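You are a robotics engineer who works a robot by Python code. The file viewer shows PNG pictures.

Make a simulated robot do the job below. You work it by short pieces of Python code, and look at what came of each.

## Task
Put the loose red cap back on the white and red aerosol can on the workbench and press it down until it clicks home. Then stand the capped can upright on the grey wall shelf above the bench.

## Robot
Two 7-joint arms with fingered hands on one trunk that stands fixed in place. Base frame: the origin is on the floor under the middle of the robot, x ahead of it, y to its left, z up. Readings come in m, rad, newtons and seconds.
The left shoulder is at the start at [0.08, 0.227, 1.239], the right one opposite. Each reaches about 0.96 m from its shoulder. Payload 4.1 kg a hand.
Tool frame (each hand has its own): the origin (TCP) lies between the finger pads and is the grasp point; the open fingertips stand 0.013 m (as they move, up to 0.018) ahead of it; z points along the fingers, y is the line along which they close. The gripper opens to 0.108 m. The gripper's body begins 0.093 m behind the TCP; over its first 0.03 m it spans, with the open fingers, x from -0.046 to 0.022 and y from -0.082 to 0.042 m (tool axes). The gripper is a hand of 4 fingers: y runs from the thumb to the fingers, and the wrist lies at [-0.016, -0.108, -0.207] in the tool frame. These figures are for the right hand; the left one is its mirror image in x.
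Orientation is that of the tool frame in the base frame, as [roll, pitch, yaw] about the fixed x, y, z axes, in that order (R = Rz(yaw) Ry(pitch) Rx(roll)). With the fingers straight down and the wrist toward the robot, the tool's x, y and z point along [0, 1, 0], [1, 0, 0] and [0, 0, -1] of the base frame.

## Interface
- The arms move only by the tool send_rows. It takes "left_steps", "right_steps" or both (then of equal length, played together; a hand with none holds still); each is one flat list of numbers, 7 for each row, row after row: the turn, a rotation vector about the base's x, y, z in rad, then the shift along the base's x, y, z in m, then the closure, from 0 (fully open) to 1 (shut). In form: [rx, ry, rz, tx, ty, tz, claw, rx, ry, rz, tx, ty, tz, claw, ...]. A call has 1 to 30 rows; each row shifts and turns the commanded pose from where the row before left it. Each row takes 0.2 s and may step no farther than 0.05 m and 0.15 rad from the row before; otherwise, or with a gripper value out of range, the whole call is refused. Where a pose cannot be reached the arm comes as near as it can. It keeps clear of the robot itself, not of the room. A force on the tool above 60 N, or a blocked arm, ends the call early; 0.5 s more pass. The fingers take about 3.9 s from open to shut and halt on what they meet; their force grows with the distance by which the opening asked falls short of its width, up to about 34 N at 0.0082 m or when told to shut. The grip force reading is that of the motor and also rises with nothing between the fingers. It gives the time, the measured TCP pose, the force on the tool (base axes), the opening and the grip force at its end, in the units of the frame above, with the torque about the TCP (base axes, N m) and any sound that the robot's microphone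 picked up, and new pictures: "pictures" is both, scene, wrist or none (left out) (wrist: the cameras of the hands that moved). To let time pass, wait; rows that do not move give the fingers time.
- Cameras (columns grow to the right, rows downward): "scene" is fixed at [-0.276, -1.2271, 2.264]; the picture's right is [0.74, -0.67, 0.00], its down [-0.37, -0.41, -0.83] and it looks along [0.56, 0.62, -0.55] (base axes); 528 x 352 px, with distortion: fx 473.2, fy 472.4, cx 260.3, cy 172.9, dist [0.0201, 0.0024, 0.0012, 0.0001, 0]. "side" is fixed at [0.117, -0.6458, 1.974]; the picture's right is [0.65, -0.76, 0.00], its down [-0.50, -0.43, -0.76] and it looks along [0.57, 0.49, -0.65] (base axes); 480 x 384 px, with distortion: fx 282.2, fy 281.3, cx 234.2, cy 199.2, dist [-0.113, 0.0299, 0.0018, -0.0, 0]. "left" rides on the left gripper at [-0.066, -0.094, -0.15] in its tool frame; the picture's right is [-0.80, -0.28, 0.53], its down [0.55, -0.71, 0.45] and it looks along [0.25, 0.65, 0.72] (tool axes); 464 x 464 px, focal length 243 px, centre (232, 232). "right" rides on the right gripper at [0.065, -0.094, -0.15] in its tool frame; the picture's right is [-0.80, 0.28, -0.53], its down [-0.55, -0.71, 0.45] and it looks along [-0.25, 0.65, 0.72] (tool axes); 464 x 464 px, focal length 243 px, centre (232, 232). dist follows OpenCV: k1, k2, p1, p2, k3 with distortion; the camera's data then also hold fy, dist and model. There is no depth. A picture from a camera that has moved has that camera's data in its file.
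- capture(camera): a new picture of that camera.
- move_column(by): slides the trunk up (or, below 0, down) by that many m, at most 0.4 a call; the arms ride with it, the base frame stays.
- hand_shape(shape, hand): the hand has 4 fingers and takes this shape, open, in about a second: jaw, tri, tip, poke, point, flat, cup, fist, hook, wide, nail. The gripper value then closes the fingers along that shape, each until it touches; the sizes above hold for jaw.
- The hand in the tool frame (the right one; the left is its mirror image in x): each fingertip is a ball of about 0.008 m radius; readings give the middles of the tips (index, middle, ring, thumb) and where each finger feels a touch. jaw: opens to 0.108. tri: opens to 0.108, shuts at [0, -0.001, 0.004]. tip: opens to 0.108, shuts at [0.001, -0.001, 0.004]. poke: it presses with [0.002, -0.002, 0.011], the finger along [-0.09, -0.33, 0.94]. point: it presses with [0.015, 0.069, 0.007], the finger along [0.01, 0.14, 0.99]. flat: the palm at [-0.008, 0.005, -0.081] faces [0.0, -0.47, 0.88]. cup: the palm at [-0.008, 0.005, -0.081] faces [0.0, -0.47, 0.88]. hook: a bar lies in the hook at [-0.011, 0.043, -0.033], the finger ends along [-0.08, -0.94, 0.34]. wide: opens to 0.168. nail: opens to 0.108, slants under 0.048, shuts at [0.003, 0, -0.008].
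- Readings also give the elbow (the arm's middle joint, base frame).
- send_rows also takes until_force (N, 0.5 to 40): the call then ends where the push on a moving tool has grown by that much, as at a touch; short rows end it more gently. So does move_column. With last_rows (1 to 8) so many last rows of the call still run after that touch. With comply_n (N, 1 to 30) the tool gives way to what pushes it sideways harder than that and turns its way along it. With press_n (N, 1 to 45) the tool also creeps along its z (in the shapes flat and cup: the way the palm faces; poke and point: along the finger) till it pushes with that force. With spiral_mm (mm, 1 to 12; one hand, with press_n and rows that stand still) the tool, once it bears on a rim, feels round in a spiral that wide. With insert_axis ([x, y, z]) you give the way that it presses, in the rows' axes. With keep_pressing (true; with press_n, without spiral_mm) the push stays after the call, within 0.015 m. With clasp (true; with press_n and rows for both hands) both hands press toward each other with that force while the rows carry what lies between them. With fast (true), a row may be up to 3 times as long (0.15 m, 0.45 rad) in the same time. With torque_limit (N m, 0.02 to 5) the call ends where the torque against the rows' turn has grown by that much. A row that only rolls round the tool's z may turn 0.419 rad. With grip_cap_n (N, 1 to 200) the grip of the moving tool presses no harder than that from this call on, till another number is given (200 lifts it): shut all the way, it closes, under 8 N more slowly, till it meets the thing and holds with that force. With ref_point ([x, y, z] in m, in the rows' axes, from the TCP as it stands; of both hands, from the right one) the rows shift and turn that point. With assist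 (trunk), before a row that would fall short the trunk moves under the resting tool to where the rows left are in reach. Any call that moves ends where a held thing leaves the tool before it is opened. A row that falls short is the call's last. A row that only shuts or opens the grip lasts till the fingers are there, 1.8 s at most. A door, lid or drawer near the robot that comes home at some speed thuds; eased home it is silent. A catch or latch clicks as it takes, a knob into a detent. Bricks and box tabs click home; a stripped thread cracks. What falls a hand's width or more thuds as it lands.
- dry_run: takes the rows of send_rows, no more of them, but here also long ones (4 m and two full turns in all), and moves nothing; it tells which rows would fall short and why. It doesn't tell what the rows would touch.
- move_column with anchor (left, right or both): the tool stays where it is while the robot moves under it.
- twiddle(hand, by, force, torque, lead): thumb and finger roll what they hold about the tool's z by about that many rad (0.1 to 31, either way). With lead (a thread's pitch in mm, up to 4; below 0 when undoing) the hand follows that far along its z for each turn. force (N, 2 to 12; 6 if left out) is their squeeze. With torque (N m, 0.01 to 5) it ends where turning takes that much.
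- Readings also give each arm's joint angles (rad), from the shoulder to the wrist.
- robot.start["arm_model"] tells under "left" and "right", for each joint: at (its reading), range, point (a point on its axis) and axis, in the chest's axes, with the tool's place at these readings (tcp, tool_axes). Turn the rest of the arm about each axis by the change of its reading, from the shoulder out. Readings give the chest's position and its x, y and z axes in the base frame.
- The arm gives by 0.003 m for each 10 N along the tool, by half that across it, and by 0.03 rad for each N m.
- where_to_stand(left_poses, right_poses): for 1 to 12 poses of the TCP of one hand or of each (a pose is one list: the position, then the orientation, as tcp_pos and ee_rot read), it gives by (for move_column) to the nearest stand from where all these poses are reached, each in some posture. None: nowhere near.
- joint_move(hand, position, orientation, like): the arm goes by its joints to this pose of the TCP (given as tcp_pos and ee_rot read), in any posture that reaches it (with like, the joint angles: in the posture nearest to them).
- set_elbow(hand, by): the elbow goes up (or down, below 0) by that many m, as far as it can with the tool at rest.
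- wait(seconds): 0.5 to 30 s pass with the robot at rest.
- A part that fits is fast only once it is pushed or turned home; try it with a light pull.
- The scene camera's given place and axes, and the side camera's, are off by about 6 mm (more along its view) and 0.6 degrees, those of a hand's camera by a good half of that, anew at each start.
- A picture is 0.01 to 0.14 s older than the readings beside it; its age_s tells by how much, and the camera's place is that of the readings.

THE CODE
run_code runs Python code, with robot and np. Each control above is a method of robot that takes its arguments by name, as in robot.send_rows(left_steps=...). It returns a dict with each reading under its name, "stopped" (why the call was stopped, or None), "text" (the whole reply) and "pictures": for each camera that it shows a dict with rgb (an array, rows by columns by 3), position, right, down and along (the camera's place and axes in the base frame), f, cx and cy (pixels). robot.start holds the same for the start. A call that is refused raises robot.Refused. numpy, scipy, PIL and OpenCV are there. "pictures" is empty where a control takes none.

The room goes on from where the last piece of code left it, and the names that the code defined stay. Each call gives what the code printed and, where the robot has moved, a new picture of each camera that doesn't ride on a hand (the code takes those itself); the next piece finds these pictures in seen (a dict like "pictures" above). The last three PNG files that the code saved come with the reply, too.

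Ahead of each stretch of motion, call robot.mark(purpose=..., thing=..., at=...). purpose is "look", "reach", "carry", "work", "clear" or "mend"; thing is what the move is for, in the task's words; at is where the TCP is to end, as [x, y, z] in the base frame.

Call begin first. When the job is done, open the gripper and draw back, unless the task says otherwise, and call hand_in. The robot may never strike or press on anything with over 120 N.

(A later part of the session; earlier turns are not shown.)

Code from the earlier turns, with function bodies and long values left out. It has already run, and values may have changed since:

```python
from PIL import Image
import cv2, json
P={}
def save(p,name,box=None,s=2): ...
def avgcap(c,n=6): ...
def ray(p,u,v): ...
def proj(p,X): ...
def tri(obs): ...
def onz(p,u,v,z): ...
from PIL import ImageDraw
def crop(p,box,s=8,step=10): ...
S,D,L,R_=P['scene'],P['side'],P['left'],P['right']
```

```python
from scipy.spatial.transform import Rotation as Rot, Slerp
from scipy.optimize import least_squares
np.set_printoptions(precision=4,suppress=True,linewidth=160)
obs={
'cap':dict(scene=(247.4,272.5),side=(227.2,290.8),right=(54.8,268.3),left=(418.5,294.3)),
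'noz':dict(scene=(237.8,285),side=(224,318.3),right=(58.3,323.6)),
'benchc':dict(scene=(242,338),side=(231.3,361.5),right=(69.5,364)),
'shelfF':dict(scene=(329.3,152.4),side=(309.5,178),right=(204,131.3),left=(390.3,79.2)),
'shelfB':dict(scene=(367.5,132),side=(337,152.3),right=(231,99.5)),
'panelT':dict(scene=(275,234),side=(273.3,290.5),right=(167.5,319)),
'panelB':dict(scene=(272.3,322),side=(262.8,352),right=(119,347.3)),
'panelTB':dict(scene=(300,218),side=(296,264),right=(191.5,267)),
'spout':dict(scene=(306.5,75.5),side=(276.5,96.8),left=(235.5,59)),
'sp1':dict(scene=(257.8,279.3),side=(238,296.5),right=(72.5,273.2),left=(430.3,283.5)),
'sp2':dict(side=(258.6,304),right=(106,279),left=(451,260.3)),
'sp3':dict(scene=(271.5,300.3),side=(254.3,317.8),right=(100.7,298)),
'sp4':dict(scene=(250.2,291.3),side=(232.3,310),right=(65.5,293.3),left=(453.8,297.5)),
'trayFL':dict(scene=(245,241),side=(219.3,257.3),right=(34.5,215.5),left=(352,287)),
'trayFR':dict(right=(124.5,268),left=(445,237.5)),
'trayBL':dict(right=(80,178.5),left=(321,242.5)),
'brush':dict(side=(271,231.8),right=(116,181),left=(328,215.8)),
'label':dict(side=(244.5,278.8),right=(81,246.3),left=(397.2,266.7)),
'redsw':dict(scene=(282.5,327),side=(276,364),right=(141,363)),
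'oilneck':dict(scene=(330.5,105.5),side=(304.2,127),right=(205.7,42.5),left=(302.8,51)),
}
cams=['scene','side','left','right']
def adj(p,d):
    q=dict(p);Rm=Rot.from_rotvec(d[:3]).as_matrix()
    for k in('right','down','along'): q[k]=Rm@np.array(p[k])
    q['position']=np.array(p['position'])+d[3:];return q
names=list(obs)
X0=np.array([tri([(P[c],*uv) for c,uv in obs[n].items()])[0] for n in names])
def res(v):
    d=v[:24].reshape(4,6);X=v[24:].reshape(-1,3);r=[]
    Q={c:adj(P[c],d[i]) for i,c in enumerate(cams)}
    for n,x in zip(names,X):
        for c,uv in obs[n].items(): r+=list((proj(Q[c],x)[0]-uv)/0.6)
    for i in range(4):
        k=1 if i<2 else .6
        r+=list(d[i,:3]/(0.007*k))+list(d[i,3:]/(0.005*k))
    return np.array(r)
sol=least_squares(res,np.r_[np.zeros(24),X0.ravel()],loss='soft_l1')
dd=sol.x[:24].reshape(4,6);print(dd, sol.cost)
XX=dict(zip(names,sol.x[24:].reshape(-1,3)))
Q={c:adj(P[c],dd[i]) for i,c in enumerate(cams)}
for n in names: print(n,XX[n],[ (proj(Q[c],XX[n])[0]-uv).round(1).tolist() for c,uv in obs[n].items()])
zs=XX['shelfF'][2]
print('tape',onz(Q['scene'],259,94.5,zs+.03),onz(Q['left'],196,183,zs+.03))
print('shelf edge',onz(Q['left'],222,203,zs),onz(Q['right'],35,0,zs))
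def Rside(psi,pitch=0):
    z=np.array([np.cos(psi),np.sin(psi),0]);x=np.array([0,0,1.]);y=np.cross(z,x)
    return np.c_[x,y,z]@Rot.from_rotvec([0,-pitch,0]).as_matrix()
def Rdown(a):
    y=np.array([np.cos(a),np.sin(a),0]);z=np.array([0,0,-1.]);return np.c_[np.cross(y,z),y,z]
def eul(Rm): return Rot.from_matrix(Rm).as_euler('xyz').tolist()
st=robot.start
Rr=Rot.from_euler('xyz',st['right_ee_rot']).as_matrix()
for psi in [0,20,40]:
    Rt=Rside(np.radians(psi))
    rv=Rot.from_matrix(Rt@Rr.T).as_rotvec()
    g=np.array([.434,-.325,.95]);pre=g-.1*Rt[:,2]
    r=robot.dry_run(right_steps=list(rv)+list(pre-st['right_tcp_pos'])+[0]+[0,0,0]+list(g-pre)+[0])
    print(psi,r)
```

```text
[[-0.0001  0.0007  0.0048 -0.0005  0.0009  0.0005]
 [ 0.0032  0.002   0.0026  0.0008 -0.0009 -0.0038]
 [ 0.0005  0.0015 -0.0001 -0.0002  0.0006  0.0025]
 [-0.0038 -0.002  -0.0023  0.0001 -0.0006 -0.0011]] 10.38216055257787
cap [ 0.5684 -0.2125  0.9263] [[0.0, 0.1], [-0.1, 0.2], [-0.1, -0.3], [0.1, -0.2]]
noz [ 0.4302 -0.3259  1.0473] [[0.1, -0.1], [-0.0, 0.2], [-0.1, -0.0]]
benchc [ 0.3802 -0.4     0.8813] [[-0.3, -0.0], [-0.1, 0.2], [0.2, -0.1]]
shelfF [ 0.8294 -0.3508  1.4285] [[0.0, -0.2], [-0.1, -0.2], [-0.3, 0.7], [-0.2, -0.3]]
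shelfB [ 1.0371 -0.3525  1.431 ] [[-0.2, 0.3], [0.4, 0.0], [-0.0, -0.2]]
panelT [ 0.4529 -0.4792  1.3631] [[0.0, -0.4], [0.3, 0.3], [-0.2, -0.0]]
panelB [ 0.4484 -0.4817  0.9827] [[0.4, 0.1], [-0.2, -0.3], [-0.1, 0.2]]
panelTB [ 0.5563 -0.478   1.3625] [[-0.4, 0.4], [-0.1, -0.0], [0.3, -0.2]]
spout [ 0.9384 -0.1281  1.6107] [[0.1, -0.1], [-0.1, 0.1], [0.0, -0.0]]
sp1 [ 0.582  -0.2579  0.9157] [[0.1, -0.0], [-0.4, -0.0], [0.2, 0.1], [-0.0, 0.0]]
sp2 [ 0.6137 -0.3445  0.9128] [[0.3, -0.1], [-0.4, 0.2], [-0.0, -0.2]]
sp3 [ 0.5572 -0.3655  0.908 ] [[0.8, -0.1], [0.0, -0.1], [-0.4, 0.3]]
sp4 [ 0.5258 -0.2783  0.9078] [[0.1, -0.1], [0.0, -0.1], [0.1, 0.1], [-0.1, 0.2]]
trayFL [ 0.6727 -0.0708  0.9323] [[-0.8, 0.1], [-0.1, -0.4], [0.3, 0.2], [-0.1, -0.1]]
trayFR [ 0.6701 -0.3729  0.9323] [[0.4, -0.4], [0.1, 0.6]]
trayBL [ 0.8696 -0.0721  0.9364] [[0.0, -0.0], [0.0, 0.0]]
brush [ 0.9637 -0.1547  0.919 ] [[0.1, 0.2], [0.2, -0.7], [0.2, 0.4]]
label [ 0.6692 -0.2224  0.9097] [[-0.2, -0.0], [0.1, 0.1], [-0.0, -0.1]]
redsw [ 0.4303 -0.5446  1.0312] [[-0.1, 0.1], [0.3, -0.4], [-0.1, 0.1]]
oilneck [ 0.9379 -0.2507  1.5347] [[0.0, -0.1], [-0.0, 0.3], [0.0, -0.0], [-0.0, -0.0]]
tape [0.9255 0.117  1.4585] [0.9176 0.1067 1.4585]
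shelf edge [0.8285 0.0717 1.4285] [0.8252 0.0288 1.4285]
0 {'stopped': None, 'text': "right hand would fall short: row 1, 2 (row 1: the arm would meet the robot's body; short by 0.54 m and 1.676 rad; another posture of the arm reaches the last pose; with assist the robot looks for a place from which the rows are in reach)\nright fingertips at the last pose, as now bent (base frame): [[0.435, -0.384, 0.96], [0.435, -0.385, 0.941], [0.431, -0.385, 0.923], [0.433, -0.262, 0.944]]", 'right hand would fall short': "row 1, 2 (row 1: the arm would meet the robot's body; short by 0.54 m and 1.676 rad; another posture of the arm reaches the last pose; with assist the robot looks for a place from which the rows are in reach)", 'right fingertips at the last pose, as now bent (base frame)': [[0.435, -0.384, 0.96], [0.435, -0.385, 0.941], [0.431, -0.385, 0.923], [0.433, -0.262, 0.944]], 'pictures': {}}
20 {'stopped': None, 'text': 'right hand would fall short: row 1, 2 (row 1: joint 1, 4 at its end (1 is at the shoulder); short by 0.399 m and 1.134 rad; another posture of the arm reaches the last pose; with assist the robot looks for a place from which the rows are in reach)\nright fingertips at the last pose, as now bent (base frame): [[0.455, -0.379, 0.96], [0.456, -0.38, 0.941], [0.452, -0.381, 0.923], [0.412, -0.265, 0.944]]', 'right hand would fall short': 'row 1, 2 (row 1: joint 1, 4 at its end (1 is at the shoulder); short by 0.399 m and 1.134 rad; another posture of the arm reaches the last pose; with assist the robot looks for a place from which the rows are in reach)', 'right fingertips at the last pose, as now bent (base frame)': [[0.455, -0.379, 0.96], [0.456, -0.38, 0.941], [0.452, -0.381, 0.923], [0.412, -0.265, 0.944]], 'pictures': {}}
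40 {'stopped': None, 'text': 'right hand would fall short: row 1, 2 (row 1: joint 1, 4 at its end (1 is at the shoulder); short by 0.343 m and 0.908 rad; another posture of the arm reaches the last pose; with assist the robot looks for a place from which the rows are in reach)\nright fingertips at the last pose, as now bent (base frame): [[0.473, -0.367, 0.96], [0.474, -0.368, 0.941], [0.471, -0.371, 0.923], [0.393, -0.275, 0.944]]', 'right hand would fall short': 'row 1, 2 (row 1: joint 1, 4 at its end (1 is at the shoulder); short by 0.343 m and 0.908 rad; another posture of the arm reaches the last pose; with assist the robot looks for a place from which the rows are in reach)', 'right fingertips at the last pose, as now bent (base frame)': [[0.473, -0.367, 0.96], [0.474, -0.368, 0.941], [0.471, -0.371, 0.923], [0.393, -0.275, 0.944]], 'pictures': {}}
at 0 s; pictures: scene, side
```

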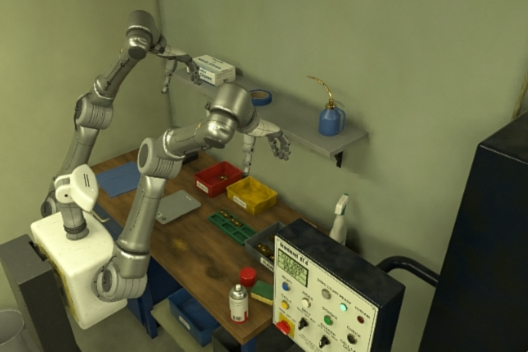

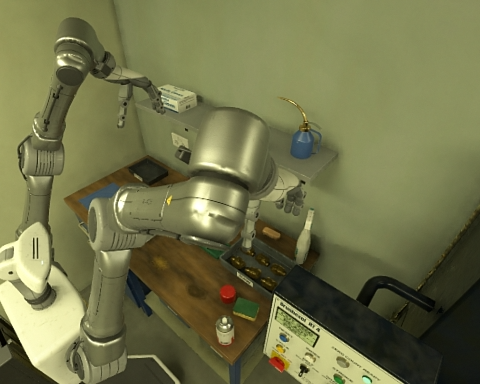

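```python
AM=st['arm_model']
chest0=np.array(st['chest position']);CA=np.array(st['chest axes']).T
def fk(h,q,chest=None):
    m=AM[h];chest=chest0 if chest is None else chest
    Rm=np.eye(3);t=np.zeros(3);pts=[];axs=[]
    for i in range(7):
        p=np.array(m['point'][i]);a=np.array(m['axis'][i]);a=a/np.linalg.norm(a)
        pts.append(Rm@p+t);axs.append(Rm@a)
        Ri=cv2.Rodrigues(a*(q[i]-m['at'][i]))[0]
        t=t+Rm@(p-Ri@p);Rm=Rm@Ri
    tcp=Rm@np.array(m['tcp'])+t;T=Rm@np.array(m['tool_axes']).T
    return chest+CA@tcp,CA@T,chest+np.array(pts)@CA.T,np.array(axs)@CA.T
for h in('left','right'):
    p,T,pts,axs=fk(h,st[h+'_joint angles']);print(p,st[h+'_tcp_pos'],T,pts,sep='\n')
    print('tool frame pts',(pts-p)@T, axs[6]@T)
def ik(h,pos,Rt,q0,chest=None,w=0.01):
    lo,hi=np.array(AM[h]['range']).T
    q0=np.clip(q0,lo+1e-3,hi-1e-3)
    def f(q):
        p,T,_,_=fk(h,q,chest)
        return np.r_[(p-pos)*5,Rot.from_matrix(T@Rt.T).as_rotvec(),w*(q-q0)]
    s=least_squares(f,q0,bounds=(lo,hi),max_nfev=60)
    return s.x,np.linalg.norm(s.fun[:6])
rng=np.random.default_rng(0)
def sols(h,pos,Rt,chest=None,n=25):
    lo,hi=np.array(AM[h]['range']).T;out=[]
    for _ in range(n):
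        q,e=ik(h,np.array(pos),Rt,rng.uniform(lo,hi),chest,w=0.002)
        if e<3e-3: out.append(q)
    out.sort(key=lambda q:q[1])
    for q in out: print(q.round(2),'elbow',fk(h,q,chest)[2][3].round(2),'wrist',fk(h,q,chest)[2][5].round(2))
for psi in [20,50]:
    print('can',psi);sols('right',[.43,-.326,.95],Rside(np.radians(psi)))
print('shelf');sols('right',[.92,-.03,1.5],Rside(np.radians(35)))
```

```text
[0.4823 0.0093 1.6579]
[0.488, 0.0082, 1.6566]
[[ 0.001   1.      0.002 ]
 [ 1.     -0.001  -0.0002]
 [-0.0002  0.002  -1.    ]]
[[0.0692 0.1657 1.2004]
 [0.0791 0.2272 1.2396]
 [0.1303 0.2204 1.3423]
 [0.2439 0.1738 1.5826]
 [0.2823 0.1279 1.6751]
 [0.3737 0.0257 1.8645]
 [0.4068 0.0256 1.8207]]
tool frame pts [[ 0.156  -0.4141  0.4566]
 [ 0.2175 -0.4042  0.4174]
 [ 0.2108 -0.3528  0.3148]
 [ 0.1643 -0.2387  0.0747]
 [ 0.1183 -0.2    -0.0177]
 [ 0.0162 -0.1082 -0.2069]
 [ 0.0162 -0.0752 -0.163 ]] [-0.     -0.6018 -0.7987]
[ 0.4163 -0.4492  1.6104]
[0.4232, -0.4512, 1.6081]
[[-0.0018  1.      0.0012]
 [ 1.      0.0017 -0.0006]
 [-0.0006  0.0012 -1.    ]]
[[ 0.0692 -0.1656  1.2004]
 [ 0.0793 -0.2271  1.2395]
 [ 0.1321 -0.2158  1.341 ]
 [ 0.2486 -0.2197  1.5844]
 [ 0.2626 -0.2957  1.663 ]
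 [ 0.3079 -0.4654  1.8172]
 [ 0.3411 -0.4654  1.7733]]
tool frame pts [[ 0.2844 -0.3471  0.4094]
 [ 0.2229 -0.3371  0.3704]
 [ 0.234  -0.2842  0.2689]
 [ 0.2298 -0.1674  0.0257]
 [ 0.1537 -0.1534 -0.0528]
 [-0.0162 -0.1082 -0.2069]
 [-0.0161 -0.0751 -0.163 ]] [-0.0001  0.6018  0.7987]
can 20
[-0.53 -0.39  0.09  2.51  0.28 -0.44  1.06] elbow [-0.06 -0.09  0.87] wrist [ 0.2  -0.3   0.93]
[-0.55 -0.22  0.33  2.27 -2.07  0.29 -2.6 ] elbow [-0.09 -0.15  0.86] wrist [ 0.2  -0.3   0.93]
[-0.58 -0.08  0.3   2.31 -2.41  0.24 -2.15] elbow [-0.11 -0.2   0.86] wrist [ 0.2  -0.3   0.93]
[-0.6   0.05  0.28  2.4  -2.86  0.29 -1.6 ] elbow [-0.13 -0.25  0.87] wrist [ 0.2  -0.3   0.93]
[-0.6   0.05  0.28  2.4  -2.86  0.29 -1.6 ] elbow [-0.13 -0.25  0.87] wrist [ 0.2  -0.3   0.93]
[-0.59  0.08 -0.09  2.27 -1.06 -0.28  2.68] elbow [-0.12 -0.25  0.87] wrist [ 0.2  -0.3   0.93]
[-0.61  0.25  0.16  2.51  2.86  0.44 -0.96] elbow [-0.14 -0.32  0.88] wrist [ 0.2  -0.3   0.93]
[-0.61  0.27  0.15  2.51  2.84  0.45 -0.94] elbow [-0.14 -0.33  0.88] wrist [ 0.2  -0.3   0.93]
[-0.58  0.3  -0.17  2.25 -1.24 -0.45  3.  ] elbow [-0.13 -0.33  0.88] wrist [ 0.2  -0.3   0.93]
[-0.18  1.12 -0.91  2.27 -1.2  -1.37 -2.78] elbow [ 0.03 -0.57  1.01] wrist [ 0.2  -0.3   0.93]
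[ 0.57  1.28 -1.88  2.3  -1.05 -1.89 -2.5 ] elbow [ 0.2  -0.59  1.09] wrist [ 0.2  -0.3   0.93]
[ 0.31  1.28 -1.56  2.3  -1.1  -1.74 -2.59] elbow [ 0.15 -0.59  1.07] wrist [ 0.2  -0.3   0.93]
can 50
[ 0.03 -0.38  1.14  2.11 -1.78  1.43 -2.94] elbow [ 0.09 -0.12  0.83] wrist [ 0.21 -0.41  0.93]
[-0.2  -0.29  0.76  2.49  1.23 -1.21  0.63] elbow [ 0.02 -0.15  0.83] wrist [ 0.21 -0.41  0.93]
[-0.53  0.35  0.2   2.09 -1.26  0.37 -3.  ] elbow [-0.11 -0.36  0.88] wrist [ 0.21 -0.42  0.93]
[-0.57  0.51  0.03  2.14 -0.86  0.15  2.91] elbow [-0.12 -0.41  0.91] wrist [ 0.21 -0.41  0.93]
[-0.59  0.55 -0.06  2.33  0.18 -0.08  1.85] elbow [-0.12 -0.42  0.92] wrist [ 0.21 -0.41  0.93]
[-0.58  0.56 -0.06  2.22 -0.37  0.03  2.42] elbow [-0.12 -0.43  0.92] wrist [ 0.21 -0.41  0.93]
[-0.6   0.85  0.17  2.24 -2.86 -0.01 -1.01] elbow [-0.1  -0.52  0.99] wrist [ 0.21 -0.41  0.93]
[-0.6   0.85  0.17  2.24 -2.86 -0.01 -1.01] elbow [-0.1  -0.52  0.99] wrist [ 0.21 -0.41  0.93]
[-0.61  0.96  0.06  2.43  2.39  0.24  0.02] elbow [-0.09 -0.54  1.02] wrist [ 0.21 -0.41  0.93]
[-0.61  1.    0.02  2.44  2.3   0.29  0.11] elbow [-0.09 -0.55  1.03] wrist [ 0.21 -0.41  0.93]
[ 1.14  1.48 -2.4   2.49  1.85  1.52  0.75] elbow [ 0.23 -0.59  1.23] wrist [ 0.21 -0.41  0.93]
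[ 0.98  1.5  -2.3   2.11 -1.4  -1.45 -2.05] elbow [ 0.21 -0.6   1.21] wrist [ 0.21 -0.42  0.93]
[ 0.64  1.56 -1.87  2.11 -1.45 -1.29 -2.07] elbow [ 0.16 -0.61  1.19] wrist [ 0.21 -0.42  0.93]
[ 0.37  1.58 -1.54  2.12 -1.47 -1.18 -2.09] elbow [ 0.13 -0.62  1.18] wrist [ 0.21 -0.42  0.93]
[ 0.79  1.58 -1.96  2.5   1.85  1.34  0.7 ] elbow [ 0.17 -0.61  1.21] wrist [ 0.21 -0.41  0.93]
[ 0.61  1.61 -1.73  2.51  1.86  1.27  0.69] elbow [ 0.15 -0.62  1.21] wrist [ 0.21 -0.41  0.93]
[ 0.48  1.61 -1.58  2.51  1.87  1.23  0.67] elbow [ 0.14 -0.62  1.2 ] wrist [ 0.21 -0.41  0.93]
[2.79 2.33 2.48 2.4  1.76 0.88 0.65] elbow [ 0.04 -0.6   1.16] wrist [ 0.21 -0.41  0.93]
[2.78 2.34 2.49 2.4  1.76 0.87 0.65] elbow [ 0.03 -0.6   1.16] wrist [ 0.21 -0.41  0.93]
[ 2.83  2.37  2.45  2.   -1.71 -0.85 -2.01] elbow [ 0.04 -0.6   1.15] wrist [ 0.21 -0.42  0.93]
shelf
[ 1.8  -0.17  0.8   0.73 -0.86 -0.72  1.79] elbow [ 0.43 -0.05  1.28] wrist [ 0.69 -0.06  1.48]
[ 2.31 -0.13  2.57  0.75 -2.45 -0.14  1.87] elbow [ 0.37 -0.03  1.4 ] wrist [ 0.69 -0.06  1.48]
[ 1.71 -0.09  0.45  0.75 -0.64 -0.81  1.91] elbow [ 0.44 -0.08  1.26] wrist [ 0.69 -0.06  1.48]
[ 1.66 -0.07  0.74  1.01  2.65  0.87 -1.7 ] elbow [ 0.45 -0.1   1.24] wrist [ 0.69 -0.06  1.48]
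[ 1.67 -0.03  0.25  0.78 -0.51 -0.86  1.99] elbow [ 0.45 -0.1   1.25] wrist [ 0.69 -0.06  1.48]
[ 1.65  0.    0.16  0.79 -0.45 -0.88  2.03] elbow [ 0.45 -0.11  1.25] wrist [ 0.69 -0.06  1.48]
[ 1.64  0.03  0.08  0.8  -0.4  -0.9   2.07] elbow [ 0.46 -0.12  1.25] wrist [ 0.69 -0.06  1.48]
[ 1.64  0.04  0.04  0.8  -0.38 -0.9   2.09] elbow [ 0.46 -0.12  1.25] wrist [ 0.69 -0.06  1.48]
[ 1.64  0.04  0.04  0.8  -0.37 -0.9   2.09] elbow [ 0.46 -0.12  1.25] wrist [ 0.69 -0.06  1.48]
[ 1.61  0.09  0.38  0.96  2.83  0.94 -1.46] elbow [ 0.47 -0.15  1.24] wrist [ 0.69 -0.06  1.48]
[ 1.61  0.1   0.34  0.96  2.85  0.95 -1.44] elbow [ 0.47 -0.16  1.25] wrist [ 0.69 -0.06  1.48]
[ 1.62  0.13 -0.16  0.83 -0.24 -0.94  2.19] elbow [ 0.47 -0.15  1.25] wrist [ 0.69 -0.06  1.48]
[ 1.7   0.43 -0.88  0.94  0.2  -0.96  2.62] elbow [ 0.47 -0.24  1.3 ] wrist [ 0.69 -0.06  1.48]
[ 1.7   0.44 -0.9   0.94  0.21 -0.96  2.63] elbow [ 0.47 -0.24  1.3 ] wrist [ 0.69 -0.06  1.48]
[ 1.75  0.48 -0.58  0.83 -2.86  0.93 -0.88] elbow [ 0.46 -0.25  1.33] wrist [ 0.69 -0.06  1.48]
[ 2.23  0.52 -2.03  0.69 -1.93  0.55 -0.35] elbow [ 0.4  -0.22  1.46] wrist [ 0.69 -0.06  1.48]
[ 1.8   0.52 -0.76  0.81 -2.76  0.9  -0.8 ] elbow [ 0.45 -0.26  1.35] wrist [ 0.69 -0.06  1.48]
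[ 2.2   0.53 -1.93  0.7  -2.01  0.59 -0.37] elbow [ 0.4  -0.22  1.46] wrist [ 0.69 -0.06  1.48]
[ 2.24  0.55 -2.29  1.07  0.74 -0.58 -2.76] elbow [ 0.39 -0.23  1.46] wrist [ 0.69 -0.06  1.48]
[ 2.08  0.57 -1.57  0.73 -2.25  0.7  -0.47] elbow [ 0.42 -0.25  1.43] wrist [ 0.69 -0.06  1.48]
[ 1.89  0.59 -1.46  1.01  0.48 -0.86  2.98] elbow [ 0.45 -0.27  1.37] wrist [ 0.69 -0.06  1.48]
at 0 s; pictures: none, as the robot has not moved
```

```python
def rows_from(p0,R0,wps):
    out=[];p=np.array(p0,float);Rm=R0
    for (q,Rq,c) in wps:
        out+=list(Rot.from_matrix(Rq@Rm.T).as_rotvec())+list(np.array(q)-p)+[c];p=np.array(q,float);Rm=Rq
    return [float(x) for x in out]
pr0=np.array(st['right_tcp_pos']);pl0=np.array(st['left_tcp_pos']);Rl=Rot.from_euler('xyz',st['left_ee_rot']).as_matrix()
rad=np.radians
def short(r): return {k:v for k,v in r.items() if k not in('text','pictures','stopped') and 'fingertips' not in k}
print(robot.where_to_stand(right_poses=[[.43,-.326,.95]+eul(Rside(rad(35))),[.36,-.37,1.1]+eul(Rside(rad(35))),[.93,-.02,1.52]+eul(Rside(rad(35)))],left_poses=[[.568,-.2125,.91]+eul(Rdown(rad(-20))),[.43,-.326,1.1]+eul(Rdown(rad(-50))),[.43,-.326,1.03]+eul(Rdown(rad(-50)))])['text'])
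for dz in [0,0.12,0.2]:
    o=np.array([0,0,dz])
    w=[(pl0-o,Rl,0),(np.array([.568,-.2125,1.05])-o,Rdown(rad(-20)),0),(np.array([.568,-.2125,.91])-o,Rdown(rad(-20)),0),(np.array([.55,-.22,1.1])-o,Rdown(rad(-30)),0),(np.array([.43,-.326,1.1])-o,Rdown(rad(-50)),0),(np.array([.43,-.326,1.03])-o,Rdown(rad(-50)),0)]
    print(dz,'L',short(robot.dry_run(left_steps=rows_from(pl0,Rl,w))))
    for psi in [20,35,50]:
        Rt=Rside(rad(psi));g=np.array([.43,-.326,.95]);pre=g-.07*Rt[:,2]
        w=[(pr0-o,Rr,0),(np.array([.62,-.25,1.45])-o,Rt,0),(np.array([.52,-.28,1.2])-o,Rt,0),(pre+[0,0,.17]-o,Rt,0),(pre-o,Rt,0),(g-o,Rt,0),(np.array([.65,-.2,1.3])-o,Rt,0),(np.array([.75,-.1,1.53])-o,Rt,0),(np.array([.92,-.02,1.53])-o,Rt,0)]
        print(dz,psi,short(robot.dry_run(right_steps=rows_from(pr0,Rr,w))))
```

```text
solution.py:74: UserWarning: Gimbal lock detected. Setting third angle to zero since it is not possible to uniquely determine all angles.
by: 0.1
0 L {'every row is in reach': ''}
0 20 {'right hand would fall short': "row 2, 3, 4, 5, 6, 7, 8, 9 (row 2: the arm would meet the robot's body; short by 0.197 m and 1.169 rad; another posture of the arm reaches the last pose; with assist the robot looks for a place from which the rows are in reach)"}
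0 35 {'right hand would fall short': "row 2, 3, 4, 5, 6, 7, 8, 9 (row 2: the arm would meet the robot's body; short by 0.147 m and 0.82 rad; another posture of the arm reaches the last pose; with assist the robot looks for a place from which the rows are in reach)"}
0 50 {'right hand would fall short': "row 2, 3, 4, 5, 6, 7, 8, 9 (row 2: the arm would meet the robot's body; short by 0.034 m and 0.175 rad; another posture of the arm reaches the last pose; with assist the robot looks for a place from which the rows are in reach)"}
0.12 L {'every row is in reach': ''}
0.12 20 {'right hand would fall short': "row 2, 3, 4, 5, 6, 7, 8, 9 (row 2: the arm would meet the robot's body; short by 0.206 m and 1.204 rad; another posture of the arm reaches the last pose; with assist the robot looks for a place from which the rows are in reach)"}
0.12 35 {'right hand would fall short': "row 2, 3, 4, 5, 6, 7, 8, 9 (row 2: the arm would meet the robot's body; short by 0.087 m and 0.489 rad; another posture of the arm reaches the last pose; with assist the robot looks for a place from which the rows are in reach)"}
0.12 50 {'right hand would fall short': "row 2, 3, 4, 5, 6, 7, 8, 9 (row 2: the arm would meet the robot's body; short by 0.063 m and 0.332 rad; another posture of the arm reaches the last pose; with assist the robot looks for a place from which the rows are in reach)"}
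0.2 L {'every row is in reach': ''}
0.2 20 {'right hand would fall short': 'row 2, 3, 4, 5, 6, 7, 8, 9 (row 2: joint 1, 4 at its end (1 is at the shoulder); short by 0.149 m and 0.873 rad; another posture of the arm reaches the last pose; with assist the robot looks for a place from which the rows are in reach)'}
0.2 35 {'right hand would fall short': 'row 2, 3, 4, 5, 6, 7, 8, 9 (row 2: joint 3, 4 at its end (1 is at the shoulder); short by 0.108 m and 0.611 rad; another posture of the arm reaches the last pose; with assist the robot looks for a place from which the rows are in reach)'}
0.2 50 {'right hand would fall short': "row 2, 3, 4, 5, 6, 7, 8, 9 (row 2: the arm would meet the robot's body; short by 0.07 m and 0.367 rad; another posture of the arm reaches the last pose; with assist the robot looks for a place from which the rows are in reach)"}
at 0 s; pictures: scene, side
```

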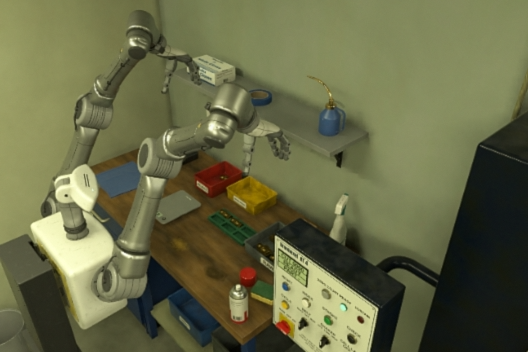

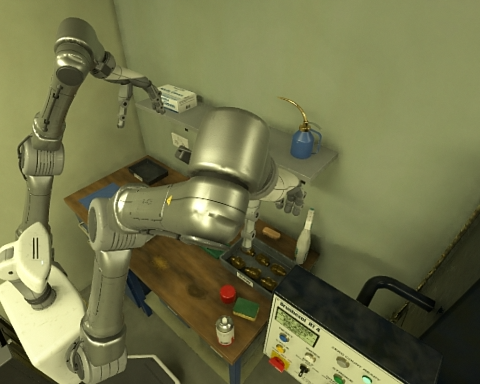

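```python
import warnings;warnings.filterwarnings('ignore')
qr0=np.array(st['right_joint angles']);ql0=np.array(st['left_joint angles'])
def boxd(p,lo,hi): return np.linalg.norm(np.maximum(0,np.maximum(np.array(lo)-p,p-np.array(hi))),axis=-1)
PAN=([.41,-.9,.98],[.56,-.478,1.365]);SH=([.825,-.352,1.40],[1.04,.7,1.43]);BEN=([.38,-.4,.8],[1.04,1.2,.88])
def body(h,q,chest):
    p,T,pts,_=fk(h,q,chest);s=1 if h=='right' else -1
    B=[];
    for a,b,r in[(pts[1],pts[3],.065),(pts[3],pts[5],.07),(pts[5],pts[6],.07)]:
        B+=[(a+(b-a)*t,r) for t in np.linspace(0,1,6)]
    for l,r in[([-.012,.055,-.02],.035),([-.007,-.06,-.01],.02),([-.012,0,-.1],.045),([.065,-.094,-.15],.025)]:
        B.append((p+T@(np.array(l)*[s,1,1]),r))
    return B
def clear(h,q,chest):
    B=body(h,q,chest);return [round(float(min(boxd(p,*bx)-r for p,r in B)),3) for bx in(PAN,SH,BEN)]
def track(h,q,p0,R0,wps,chest,pr=True):
    lo,hi=np.array(AM[h]['range']).T
    for (p1,R1,c) in wps:
        rv=Rot.from_matrix(R1@R0.T).as_rotvec();n=int(max(np.linalg.norm(p1-p0)/.01,np.linalg.norm(rv)/.03))+1;cl=[]
        for t in np.arange(1,n+1)/n:
            pt=p0+(p1-p0)*t;Rt=Rot.from_rotvec(rv*t).as_matrix()@R0
            for _ in range(3):
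                p,T,pts,axs=fk(h,q,chest);J=np.r_[np.cross(axs,p-pts).T,axs.T*.3]
                e=np.r_[pt-p,.3*Rot.from_matrix(Rt@T.T).as_rotvec()]
                q=np.clip(q+J.T@np.linalg.solve(J@J.T+1e-5*np.eye(6),e),lo,hi)
            cl.append(clear(h,q,chest))
        if pr: print(p1.round(3),q.round(2),'elb',pts[3].round(2),'err',np.linalg.norm(e).round(3),np.min(cl,0))
        p0,R0=p1,R1
    return q
for dz,tg in[(0,[.66,-.26,1.40]),(0,[.62,-.26,1.3])]:
    ch=chest0+[0,0,dz];Rt=Rside(rad(35))
    q1,e=ik('right',np.array(tg),Rt,np.array([.9,.3,-.2,2.1,0,-1.3,2.1]),ch)
    print(tg,q1,e)
    for t in np.linspace(0,1,8):
        q=qr0+(q1-qr0)*t;print(fk('right',q,ch)[0],clear('right',q,ch))
Rt=Rside(rad(35));g=np.array([.43,-.326,.95]);pre=g-.07*Rt[:,2]
# rows that follow the joint-linear path
for tg in ([.72,-.25,1.45],[.66,-.26,1.40],[.62,-.26,1.3]):
    q1,e=ik('right',np.array(tg),Rt,np.array([.9,.3,-.2,2.1,0,-1.3,2.1]),chest0)
    w=[(fk('right',qr0+(q1-qr0)*t)[0],Rot.from_matrix(fk('right',qr0+(q1-qr0)*t)[1]).as_matrix(),0) for t in np.linspace(0,1,9)[1:]]
    o=np.array([0,0,.18])
    w+=[(np.array(tg)-o,Rt,0),(pre+[0,0,.17]-o,Rt,0),(pre-o,Rt,0),(g-o,Rt,0),(np.array([.65,-.2,1.3])-o,Rt,0),(np.array([.75,-.1,1.53])-o,Rt,0),(np.array([.92,-.02,1.53])-o,Rt,0)]
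    print(tg,short(robot.dry_run(right_steps=rows_from(pr0,Rr,w))))
track('right',qr0,pr0,Rr,w,chest0)
```

```text
[0.66, -0.26, 1.4] [ 0.9645  0.5229 -0.0232  2.2307  0.138  -1.6239  2.0236] 7.38883232039801e-05
[ 0.4163 -0.4492  1.6104] [0.231, 0.386, 0.404]
[ 0.3709 -0.6236  1.5594] [0.181, 0.444, 0.399]
[ 0.2484 -0.6945  1.6073] [0.165, 0.374, 0.394]
[ 0.1863 -0.6309  1.7252] [0.112, 0.326, 0.378]
[ 0.2583 -0.4862  1.8131] [0.069, 0.307, 0.341]
[ 0.4263 -0.346   1.7846] [0.055, 0.318, 0.28]
[ 0.5889 -0.268   1.6281] [0.059, 0.243, 0.19]
[ 0.66 -0.26  1.4 ] [0.036, 0.115, 0.105]
[0.62, -0.26, 1.3] [ 0.6778  0.4579 -0.0571  2.4287  0.0228 -1.5423  2.0287] 5.275705932568557e-05
[ 0.4163 -0.4492  1.6104] [0.231, 0.386, 0.404]
[ 0.3713 -0.6222  1.5417] [0.16, 0.43, 0.398]
[ 0.2478 -0.6847  1.5794] [0.144, 0.352, 0.392]
[ 0.1958 -0.6124  1.6889] [0.081, 0.309, 0.359]
[ 0.2805 -0.4676  1.7594] [0.046, 0.312, 0.3]
[ 0.446  -0.3356  1.7064] [0.044, 0.329, 0.197]
[ 0.5848 -0.266   1.5315] [0.053, 0.194, 0.097]
[ 0.62 -0.26  1.3 ] [0.054, 0.185, 0.017]
[0.72, -0.25, 1.45] {'every row is in reach': ''}
[0.66, -0.26, 1.4] {'every row is in reach': ''}
[0.62, -0.26, 1.3] {'every row is in reach': ''}
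[ 0.384 -0.605  1.545] [2.38 0.47 1.21 1.35 1.13 1.6  1.91] elb [ 0.33 -0.24  1.53] err 0.0 [0.163 0.382 0.398]
[ 0.277 -0.683  1.56 ] [2.11 0.49 0.99 1.51 1.02 1.18 1.89] elb [ 0.4  -0.26  1.46] err 0.0 [0.146 0.358 0.392]
[ 0.2   -0.653  1.646] [1.84 0.52 0.8  1.68 0.95 0.75 1.85] elb [ 0.44 -0.3   1.37] err 0.0 [0.083 0.316 0.367]
[ 0.222 -0.543  1.736] [1.62 0.5  0.66 1.85 0.9  0.25 1.75] elb [ 0.46 -0.31  1.29] err 0.0 [0.045 0.308 0.325]
[ 0.339 -0.413  1.756] [ 1.47  0.4   0.59  2.01  0.72 -0.32  1.7 ] elb [ 0.47 -0.29  1.22] err 0.0 [0.042 0.31  0.273]
[ 0.487 -0.312  1.672] [ 1.26  0.3   0.45  2.15  0.46 -0.79  1.73] elb [ 0.46 -0.28  1.13] err 0.0 [0.046 0.315 0.184]
[ 0.596 -0.262  1.504] [ 1.02  0.24  0.28  2.29  0.21 -1.21  1.73] elb [ 0.43 -0.27  1.04] err 0.0 [0.058 0.174 0.088]
[ 0.62 -0.26  1.3 ] [ 0.75  0.18  0.1   2.42 -0.04 -1.6   1.72] elb [ 0.37 -0.27  0.95] err 0.0 [ 0.083  0.159 -0.001]
[ 0.62 -0.26  1.12] [ 0.24  0.    0.03  2.36 -0.09 -1.02  1.62] elb [ 0.19 -0.23  0.84] err 0.0 [ 0.116  0.191 -0.012]
[ 0.373 -0.366  0.94 ] [-0.76  0.25  0.06  2.44  0.37 -0.13  1.51] elb [-0.19 -0.31  0.92] err 0.0 [0.039 0.322 0.018]
[ 0.373 -0.366  0.77 ] [-0.67  0.31 -0.12  1.93  0.42  0.33  1.4 ] elb [-0.16 -0.33  0.9 ] err 0.0 [ 0.051  0.62  -0.012]
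[ 0.43  -0.326  0.77 ] [-0.56  0.19 -0.12  1.93  0.39  0.21  1.33] elb [-0.12 -0.29  0.87] err 0.0 [0.196 0.712 0.007]
[ 0.65 -0.2   1.12] [ 0.33 -0.27  0.04  2.26 -0.21 -0.97  1.44] elb [ 0.21 -0.13  0.86] err 0.0 [ 0.119  0.298 -0.045]
[ 0.75 -0.1   1.35] [ 1.06 -0.25  0.13  1.85 -0.46 -1.26  1.62] elb [ 0.39 -0.09  1.03] err 0.0 [0.18  0.051 0.011]
[ 0.92 -0.02  1.35] [ 1.34 -0.15  0.19  1.02 -0.62 -0.78  2.03] elb [ 0.43 -0.09  1.12] err 0.0 [0.281 0.017 0.079]
at 0 s; pictures: scene, side
```

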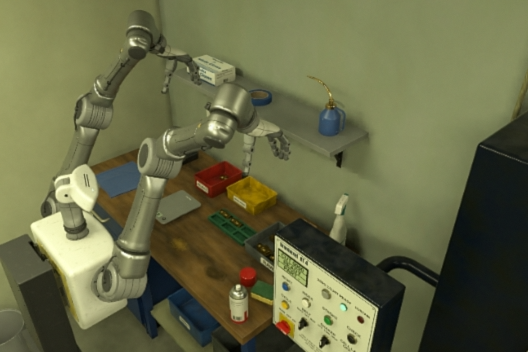

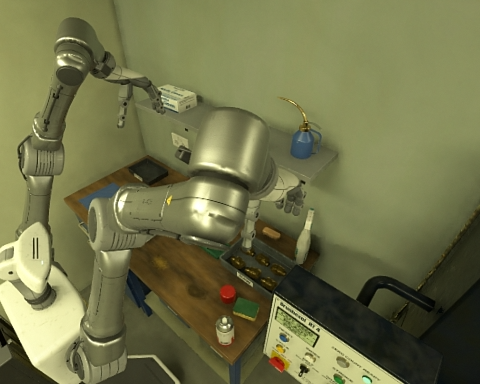

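```python
import time
from scipy.special import comb
def bfk(h,q,chest):
    m=AM[h];N=len(q);Rm=np.tile(np.eye(3),(N,1,1));t=np.zeros((N,3));pts=[];axs=[]
    for i in range(7):
        p=np.array(m['point'][i]);a=np.array(m['axis'][i]);a=a/np.linalg.norm(a)
        pts.append(Rm@p+t);axs.append(Rm@a)
        K=np.array([[0,-a[2],a[1]],[a[2],0,-a[0]],[-a[1],a[0],0]]);th=(q[:,i]-m['at'][i])[:,None,None]
        Ri=np.eye(3)+np.sin(th)*K+(1-np.cos(th))*(K@K)
        t=t+np.einsum('nij,nj->ni',Rm,p-Ri@p);Rm=Rm@Ri
    tcp=Rm@np.array(m['tcp'])+t;T=Rm@np.array(m['tool_axes']).T
    return chest+tcp@CA.T,CA@T,chest+np.stack(pts,1)@CA.T,np.stack(axs,1)@CA.T
def bez(C,n):
    k=C.shape[-2]-1;t=np.linspace(0,1,n)[:,None];B=comb(k,np.arange(k+1))*t**np.arange(k+1)*(1-t)**(k-np.arange(k+1))
    return B@C
def btrack(h,q0,pos,Rs,chest):
    N,n=pos.shape[:2];q=np.tile(q0,(N,1));lo,hi=np.array(AM[h]['range']).T;Qs=[];PT=[];E=[]
    for k in range(n):
        for _ in range(2):
            p,T,pts,axs=bfk(h,q,chest)
            J=np.concatenate([np.cross(axs,p[:,None]-pts),axs*.3],2).transpose(0,2,1)
            e=np.c_[pos[:,k]-p,.3*Rot.from_matrix(Rs[:,k]@T.transpose(0,2,1)).as_rotvec()]
            q=np.clip(q+(J.transpose(0,2,1)@np.linalg.solve(J@J.transpose(0,2,1)+1e-4*np.eye(6),e[...,None]))[...,0],lo,hi)
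        Qs.append(q);PT.append(pts);E.append(np.linalg.norm(e,axis=1))
    return np.stack(Qs,1),np.stack(PT,1),np.stack(E,1)
DZ=.18;ch=chest0+[0,0,DZ]
qa=track('right',qr0,pr0,Rr,[(pr0-[0,0,DZ],Rr,0)],chest0)
Rt=Rside(rad(35));g=np.array([.43,-.326,.955]);pre=g-.075*Rt[:,2];end=pre+[0,0,.05]
rvT=Rot.from_matrix(Rt@Rr.T).as_rotvec()
A0=np.r_[pr0,0,0,0];A1=np.r_[end,rvT]
def paths(V,n=40):
    N=len(V);C=np.concatenate([np.tile(A0,(N,1,1)),V.reshape(N,-1,6),np.tile(A1,(N,1,1))],1);B=bez(C,n)
    return B[...,:3],Rot.from_rotvec(B[...,3:].reshape(-1,3)).as_matrix().reshape(N,n,3,3)@Rr,B
HP=np.array([[-.012,.06,-.01],[-.007,-.06,0],[-.012,0,-.1],[.065,-.094,-.15]]);HR=np.array([.035,.02,.045,.025])
def cost(V,q0,det=False):
    pos,Rs,B=paths(V);Qs,PT,E=btrack('right',q0,pos,Rs,ch);lo,hi=np.array(AM['right']['range']).T
    Lp=np.linalg.norm(np.diff(pos,axis=1),axis=2).sum(1);Lr=np.linalg.norm(np.diff(B[...,3:],axis=1),axis=2).sum(1)
    hp=pos[:,:,None]+np.einsum('nkij,mj->nkmi',Rs,HP)
    arm=np.stack([PT[:,:,3],(PT[:,:,3]+PT[:,:,5])/2,PT[:,:,5],PT[:,:,6]],2)
    allp=np.concatenate([hp,arm],2);rr=np.r_[HR,[.07]*4]
    cp=(boxd(allp,*PAN)-rr).min((1,2));cc=(boxd(allp,[.43,-.326,.88],[.43,-.326,1.02])-.033-rr).min((1,2));cs=(boxd(allp,*SH)-rr).min((1,2))
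    marg=np.minimum(Qs-lo,hi-Qs)[:,5:].min((1,2));elb=PT[:,:,3,1].max(1)
    c=Lp+.15*Lr+.03*np.linalg.norm(np.diff(Qs,axis=1),axis=2).sum(1)+10*(np.maximum(0,.06-cp)+np.maximum(0,.025-cc)+np.maximum(0,.08-cs))+3*np.maximum(0,.15-marg)+20*np.maximum(0,E.max(1)-.006)+10*np.maximum(0,elb+.17)
    return (c,Lp,Lr,cp,cc,marg,elb,Qs,pos,PT) if det else c
t0=time.time();best={}
for nm,q0 in[('anch',qa)]:
    mu=np.array([A0+(A1-A0)*t for t in(.25,.5,.75)]).ravel();sg=np.tile([.15,.15,.15,.7,.7,.7],3)
    for it in range(40):
        V=mu+sg*rng.standard_normal((200,18));V[0]=mu;c=cost(V,q0);i=np.argsort(c)[:25];sg=.6*sg+.4*np.sqrt(((V[i]-mu)**2).mean(0));mu=V[i].mean(0)
        if time.time()-t0>45:break
    best[nm]=V[i[0]];d=cost(V[i[:1]],q0,True);print(it,nm,d[:7]);print(np.c_[d[8][0],d[7][0],d[9][0,:,3]][::3].round(2))
    pos,Rs,_=paths(best[nm][None],20);o=np.array([0,0,DZ])
    w=[(p-o,R,0) for p,R in zip(pos[0],Rs[0])]+[(pre-o,Rt,0),(g-o,Rt,0),(np.array([.65,-.2,1.3])-o,Rt,0),(np.array([.75,-.1,1.53])-o,Rt,0),(np.array([.92,-.02,1.53])-o,Rt,0)]
    print(short(robot.dry_run(right_steps=rows_from(pr0,Rr,w))))
```

```text
[ 0.423 -0.451  1.428] [2.5  0.23 1.52 1.91 1.23 1.78 1.48] elb [ 0.31 -0.14  1.53] err 0.0 [0.049 0.33  0.4  ]
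39 anch (array([2.0959]), array([0.6964]), array([1.8883]), array([0.0212]), array([0.036]), array([0.0405]), array([-0.1393]))
[[ 0.42 -0.45  1.61  2.5   0.23  1.52  1.91  1.23  1.78  1.48  0.31 -0.14  1.71]
 [ 0.35 -0.47  1.52  2.56  0.41  1.54  2.26  1.25  1.78  1.27  0.29 -0.2   1.74]
 [ 0.31 -0.49  1.44  2.61  0.68  1.57  2.41  1.26  1.79  1.1   0.26 -0.3   1.75]
 [ 0.29 -0.49  1.39  2.63  0.95  1.62  2.46  1.27  1.8   0.97  0.22 -0.4   1.73]
 [ 0.28 -0.49  1.34  2.64  1.17  1.69  2.47  1.29  1.8   0.9   0.19 -0.47  1.7 ]
 [ 0.28 -0.49  1.31  2.64  1.34  1.76  2.46  1.3   1.79  0.86  0.16 -0.52  1.66]
 [ 0.28 -0.48  1.28  2.65  1.49  1.82  2.45  1.32  1.77  0.83  0.14 -0.55  1.62]
 [ 0.28 -0.47  1.25  2.65  1.61  1.86  2.45  1.34  1.74  0.8   0.12 -0.57  1.59]
 [ 0.28 -0.46  1.22  2.65  1.73  1.9   2.45  1.36  1.69  0.77  0.1  -0.59  1.55]
 [ 0.28 -0.44  1.19  2.66  1.86  1.93  2.45  1.38  1.64  0.74  0.08 -0.6   1.51]
 [ 0.28 -0.42  1.16  2.68  2.    1.96  2.42  1.41  1.57  0.71  0.05 -0.61  1.46]
 [ 0.3  -0.41  1.12  2.73  2.16  1.99  2.37  1.46  1.49  0.69  0.03 -0.61  1.4 ]
 [ 0.32 -0.39  1.07  2.8   2.33  2.02  2.28  1.54  1.39  0.68  0.02 -0.6   1.34]
 [ 0.37 -0.37  1.    2.92  2.53  2.05  2.11  1.63  1.27  0.7   0.03 -0.58  1.27]]
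{'right hand would fall short': 'row 21, 22, 23, 24, 25 (row 21: joint 1, 2 at its end (1 is at the shoulder); short by 0.028 m and 0.0 rad; another posture of the arm reaches the last pose; with assist the robot looks for a place from which the rows are in reach)'}
at 0 s; pictures: scene, side
```

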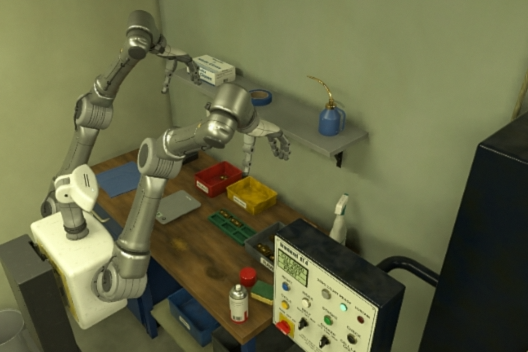

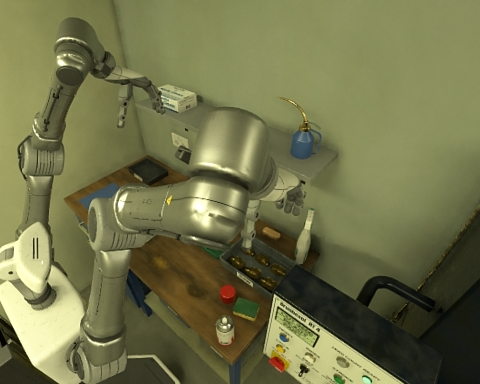

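```python
def RsideL(psi):
    z=np.array([np.cos(psi),np.sin(psi),0]);x=np.array([0,0,-1.]);return np.c_[x,np.cross(z,x),z]
V3=lambda *a:np.array(a,float)
for dz in [0,0.1,0.2]:
    o=V3(0,0,dz);ch=chest0+o
    for a0,a1 in[(0,0),(-30,-30),(30,20)]:
        w=[(V3(.55,-.27,1.4),Rdown(rad(a0/2)),0),(V3(.568,-.2125,1.05),Rdown(rad(a0)),0),(V3(.568,-.2125,.91),Rdown(rad(a0)),0),(V3(.55,-.22,1.08),Rdown(rad(a0)),0),(V3(.43,-.326,1.1),Rdown(rad(a1)),0),(V3(.43,-.326,1.03),Rdown(rad(a1)),0)]
        print(dz,a0,a1,'R',short(robot.dry_run(right_steps=rows_from(pr0,Rr,[(pr0-o,Rr,0)]+[(p-o,R,c) for p,R,c in w]))))
        if a0==0: track('right',track('right',qr0,pr0,Rr,[(pr0-o,Rr,0)],chest0,False),pr0,Rr,w,ch)
    for psi in [-60,-80]:
        Rt=RsideL(rad(psi));g=V3(.43,-.326,.955);pre=g-.08*Rt[:,2]
        w=[(V3(.6,-.15,1.25),Slerp([0,1],Rot.from_matrix([Rl,Rt]))(.6).as_matrix(),0),(pre,Rt,0),(g,Rt,0),(V3(.65,-.2,1.3),RsideL(rad(-60)),0),(V3(.75,-.1,1.53),RsideL(rad(-50)),0),(V3(.92,-.02,1.53),RsideL(rad(-45)),0)]
        print(dz,psi,'L',short(robot.dry_run(left_steps=rows_from(pl0,Rl,[(pl0-o,Rl,0)]+[(p-o,R,c) for p,R,c in w]))))
        if psi==-80: track('left',track('left',ql0,pl0,Rl,[(pl0-o,Rl,0)],chest0,False),pl0,Rl,w,ch)
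```

```text
0 0 0 R {'right hand would fall short': "row 2, 3, 4, 5, 6, 7 (row 2: the arm would meet the robot's body; short by 0.139 m and 0.0 rad; another posture of the arm reaches the last pose; with assist the robot looks for a place from which the rows are in reach)"}
[ 0.55 -0.27  1.4 ] [ 2.38 -0.18  1.62  1.93  1.48  1.78  1.89] elb [ 0.33 -0.01  1.43] err 0.0 [0.149 0.185 0.398]
[ 0.568 -0.212  1.05 ] [ 2.36 -0.4   2.57  2.39  2.25  1.14  1.51] elb [0.32 0.05 1.35] err 0.038 [0.12  0.184 0.178]
[ 0.568 -0.212  0.91 ] [ 2.02 -0.4   2.57  2.33  2.66  1.15  1.39] elb [0.37 0.03 1.26] err 0.12 [0.112 0.302 0.073]
[ 0.55 -0.22  1.08] [ 2.43 -0.4   2.57  2.45  2.16  1.16  1.5 ] elb [0.3  0.06 1.37] err 0.015 [0.114 0.302 0.081]
[ 0.43  -0.326  1.1  ] [ 2.48 -0.12  2.41  2.51  2.02  1.27  1.  ] elb [ 0.32 -0.02  1.45] err 0.123 [0.074 0.306 0.188]
[ 0.43  -0.326  1.03 ] [ 2.31 -0.11  2.57  2.51  2.32  1.33  0.87] elb [ 0.37 -0.03  1.41] err 0.136 [0.067 0.308 0.172]
0 -30 -30 R {'right hand would fall short': "row 2, 3, 4, 5, 6, 7 (row 2: the arm would meet the robot's body; short by 0.163 m and 0.14 rad; another posture of the arm reaches the last pose; with assist the robot looks for a place from which the rows are in reach)"}
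0 30 20 R {'right hand would fall short': "row 2, 3, 4, 5, 6, 7 (row 2: the arm would meet the robot's body; short by 0.065 m and 0.052 rad; another posture of the arm reaches the last pose; with assist the robot looks for a place from which the rows are in reach)"}
0 -60 L {'left hand would fall short': "row 4 (row 4: the arm would meet the robot's body; short by 0.033 m and 0.0 rad; another posture of the arm reaches the last pose; with assist the robot looks for a place from which the rows are in reach)"}
0 -80 L {'every row is in reach': ''}
[ 0.6  -0.15  1.25] [ 1.74  0.78 -1.36  2.09  0.73 -0.96  2.53] elb [0.44 0.35 1.33] err 0.0 [0.314 0.169 0.339]
[ 0.416 -0.247  0.955] [ 0.54  0.19 -1.44  1.83 -0.97 -0.9   3.  ] elb [0.28 0.26 0.88] err 0.015 [ 0.219  0.201 -0.011]
[ 0.43  -0.326  0.955] [ 0.53 -0.02 -1.37  1.59 -0.98 -0.82  3.  ] elb [0.26 0.18 0.87] err 0.003 [0.14  0.537 0.009]
[ 0.65 -0.2   1.3 ] [ 1.13  0.04 -0.76  1.81 -0.24 -1.31  2.48] elb [0.43 0.16 1.05] err 0.0 [ 0.14   0.142 -0.009]
[ 0.75 -0.1   1.53] [ 1.58  0.2  -0.46  1.45  0.08 -1.35  2.32] elb [0.47 0.17 1.24] err 0.0 [0.243 0.04  0.103]
[ 0.92 -0.02  1.53] [ 1.74  0.24 -0.49  0.73  0.17 -0.81  2.25] elb [0.46 0.17 1.3 ] err 0.0 [0.392 0.041 0.288]
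0.1 0 0 R {'right hand would fall short': "row 2, 3, 4, 5, 6, 7 (row 2: the arm would meet the robot's body; short by 0.193 m and 0.0 rad; another posture of the arm reaches the last pose; with assist the robot looks for a place from which the rows are in reach)"}
[ 0.55 -0.27  1.4 ] [ 2.29 -0.3   1.72  2.17  1.61  1.69  1.76] elb [0.34 0.02 1.48] err 0.0 [0.149 0.185 0.477]
[ 0.568 -0.212  1.05 ] [ 2.11 -0.4   2.57  2.36  2.56  1.16  1.42] elb [0.36 0.03 1.39] err 0.1 [0.12  0.184 0.205]
[ 0.568 -0.212  0.91 ] [ 1.78 -0.4   2.57  2.18  2.86  1.09  1.31] elb [0.39 0.   1.29] err 0.144 [0.094 0.28  0.081]
[ 0.55 -0.22  1.08] [ 2.18 -0.4   2.57  2.43  2.49  1.2   1.41] elb [0.35 0.04 1.41] err 0.082 [0.094 0.28  0.092]
[ 0.43  -0.326  1.1  ] [ 2.08 -0.24  2.52  2.51  2.42  1.54  0.95] elb [ 0.4  -0.01  1.41] err 0.124 [0.071 0.287 0.201]
[ 0.43  -0.326  1.03 ] [ 1.83 -0.31  2.57  2.51  2.68  1.63  0.98] elb [ 0.41 -0.02  1.32] err 0.082 [0.068 0.327 0.131]
0.1 -30 -30 R {'right hand would fall short': "row 2, 3, 4, 5, 6, 7 (row 2: the arm would meet the robot's body; short by 0.225 m and 0.192 rad; another posture of the arm reaches the last pose; with assist the robot looks for a place from which the rows are in reach)"}
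0.1 30 20 R {'right hand would fall short': "row 2, 3, 4, 5, 6, 7 (row 2: the arm would meet the robot's body; short by 0.146 m and 0.122 rad; another posture of the arm reaches the last pose; with assist the robot looks for a place from which the rows are in reach)"}
0.1 -60 L {'left hand would fall short': 'row 3, 4, 5 (row 3: joint 7 at its end (1 is at the shoulder); short by 0.026 m and 0.052 rad; another posture of the arm reaches the last pose; with assist the robot looks for a place from which the rows are in reach)'}
0.1 -80 L {'left hand would fall short': "row 3, 4, 5 (row 3: the arm would meet the robot's body; short by 0.012 m and 0.017 rad; another posture of the arm reaches the last pose; with assist the robot looks for a place from which the rows are in reach)"}
[ 0.6  -0.15  1.25] [ 1.54  0.71 -1.42  2.11  0.46 -0.99  2.59] elb [0.45 0.35 1.35] err 0.0 [0.314 0.169 0.339]
[ 0.416 -0.247  0.955] [ 0.14  0.08 -1.11  1.53 -1.54 -0.39  3.  ] elb [0.14 0.24 0.92] err 0.084 [0.222 0.201 0.018]
[ 0.43  -0.326  0.955] [ 0.25 -0.09 -1.14  1.3  -1.58 -0.45  3.  ] elb [0.17 0.17 0.94] err 0.106 [0.149 0.533 0.007]
[ 0.65 -0.2   1.3 ] [ 0.77 -0.18 -0.67  1.76 -0.48 -1.05  2.23] elb [0.33 0.12 1.04] err 0.0 [0.142 0.142 0.012]
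[ 0.75 -0.1   1.53] [ 1.32 -0.05 -0.29  1.57 -0.21 -1.3   2.1 ] elb [0.44 0.12 1.22] err 0.0 [0.243 0.04  0.098]
[ 0.92 -0.02  1.53] [ 1.48  0.1  -0.22  0.95 -0.13 -0.84  2.15] elb [0.47 0.15 1.29] err 0.0 [0.392 0.041 0.269]
0.2 0 0 R {'right hand would fall short': "row 2, 3, 4, 5, 6, 7 (row 2: the arm would meet the robot's body; short by 0.075 m and 0.0 rad; another posture of the arm reaches the last pose; with assist the robot looks for a place from which the rows are in reach)"}
[ 0.55 -0.27  1.4 ] [ 2.19 -0.4   1.88  2.35  1.81  1.6   1.65] elb [0.35 0.04 1.53] err 0.0 [0.149 0.185 0.505]
[ 0.568 -0.212  1.05 ] [ 1.87 -0.4   2.57  2.25  2.81  1.12  1.35] elb [0.39 0.01 1.42] err 0.143 [0.099 0.185 0.222]
[ 0.568 -0.212  0.91 ] [ 1.55 -0.4   2.57  1.93  2.86  0.97  1.22] elb [ 0.39 -0.02  1.32] err 0.105 [0.094 0.265 0.045]
[ 0.55 -0.22  1.08] [ 1.93 -0.4   2.57  2.34  2.77  1.19  1.34] elb [0.38 0.02 1.44] err 0.135 [0.09  0.263 0.059]
[ 0.43  -0.326  1.1  ] [ 1.69 -0.36  2.56  2.51  2.78  1.66  1.04] elb [ 0.4  -0.02  1.37] err 0.054 [0.072 0.271 0.196]
[ 0.43  -0.326  1.03 ] [ 1.52 -0.4   2.57  2.48  2.86  1.61  1.07] elb [ 0.39 -0.02  1.31] err 0.024 [0.072 0.353 0.126]
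0.2 -30 -30 R {'right hand would fall short': "row 2, 3, 4, 5, 6, 7 (row 2: the arm would meet the robot's body; short by 0.225 m and 0.192 rad; another posture of the arm reaches the last pose; with assist the robot looks for a place from which the rows are in reach)"}
0.2 30 20 R {'right hand would fall short': "row 2, 3, 4, 5, 6, 7 (row 2: the arm would meet the robot's body; short by 0.053 m and 0.035 rad; another posture of the arm reaches the last pose; with assist the robot looks for a place from which the rows are in reach)"}
0.2 -60 L {'left hand would fall short': 'row 3, 4, 5 (row 3: joint 7 at its end (1 is at the shoulder); short by 0.084 m and 0.157 rad; another posture of the arm reaches the last pose; with assist the robot looks for a place from which the rows are in reach)'}
0.2 -80 L {'left hand would fall short': "row 3, 4, 5 (row 3: the arm would meet the robot's body; short by 0.07 m and 0.14 rad; another posture of the arm reaches the last pose; with assist the robot looks for a place from which the rows are in reach)"}
[ 0.6  -0.15  1.25] [ 1.33  0.64 -1.47  2.05  0.21 -0.97  2.6 ] elb [0.45 0.35 1.36] err 0.0 [0.314 0.169 0.339]
[ 0.416 -0.247  0.955] [ 0.45  0.16 -1.48  1.22 -1.6  -0.76  3.  ] elb [0.24 0.26 1.06] err 0.247 [ 0.23   0.201 -0.01 ]
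[ 0.43  -0.326  0.955] [ 0.52 -0.05 -1.5   0.98 -1.57 -0.77  3.  ] elb [0.26 0.17 1.07] err 0.261 [ 0.152  0.523 -0.013]
[ 0.65 -0.2   1.3 ] [ 0.57 -0.15 -0.74  1.66 -0.65 -0.83  2.37] elb [0.28 0.14 1.09] err 0.0 [ 0.154  0.142 -0.004]
[ 0.75 -0.1   1.53] [ 1.09 -0.06 -0.4   1.65 -0.3  -1.2   2.16] elb [0.42 0.14 1.24] err 0.0 [0.243 0.04  0.164]
[ 0.92 -0.02  1.53] [ 1.28  0.08 -0.28  1.06 -0.23 -0.78  2.24] elb [0.45 0.17 1.31] err 0.0 [0.392 0.041 0.289]
at 0 s; pictures: scene, side
```

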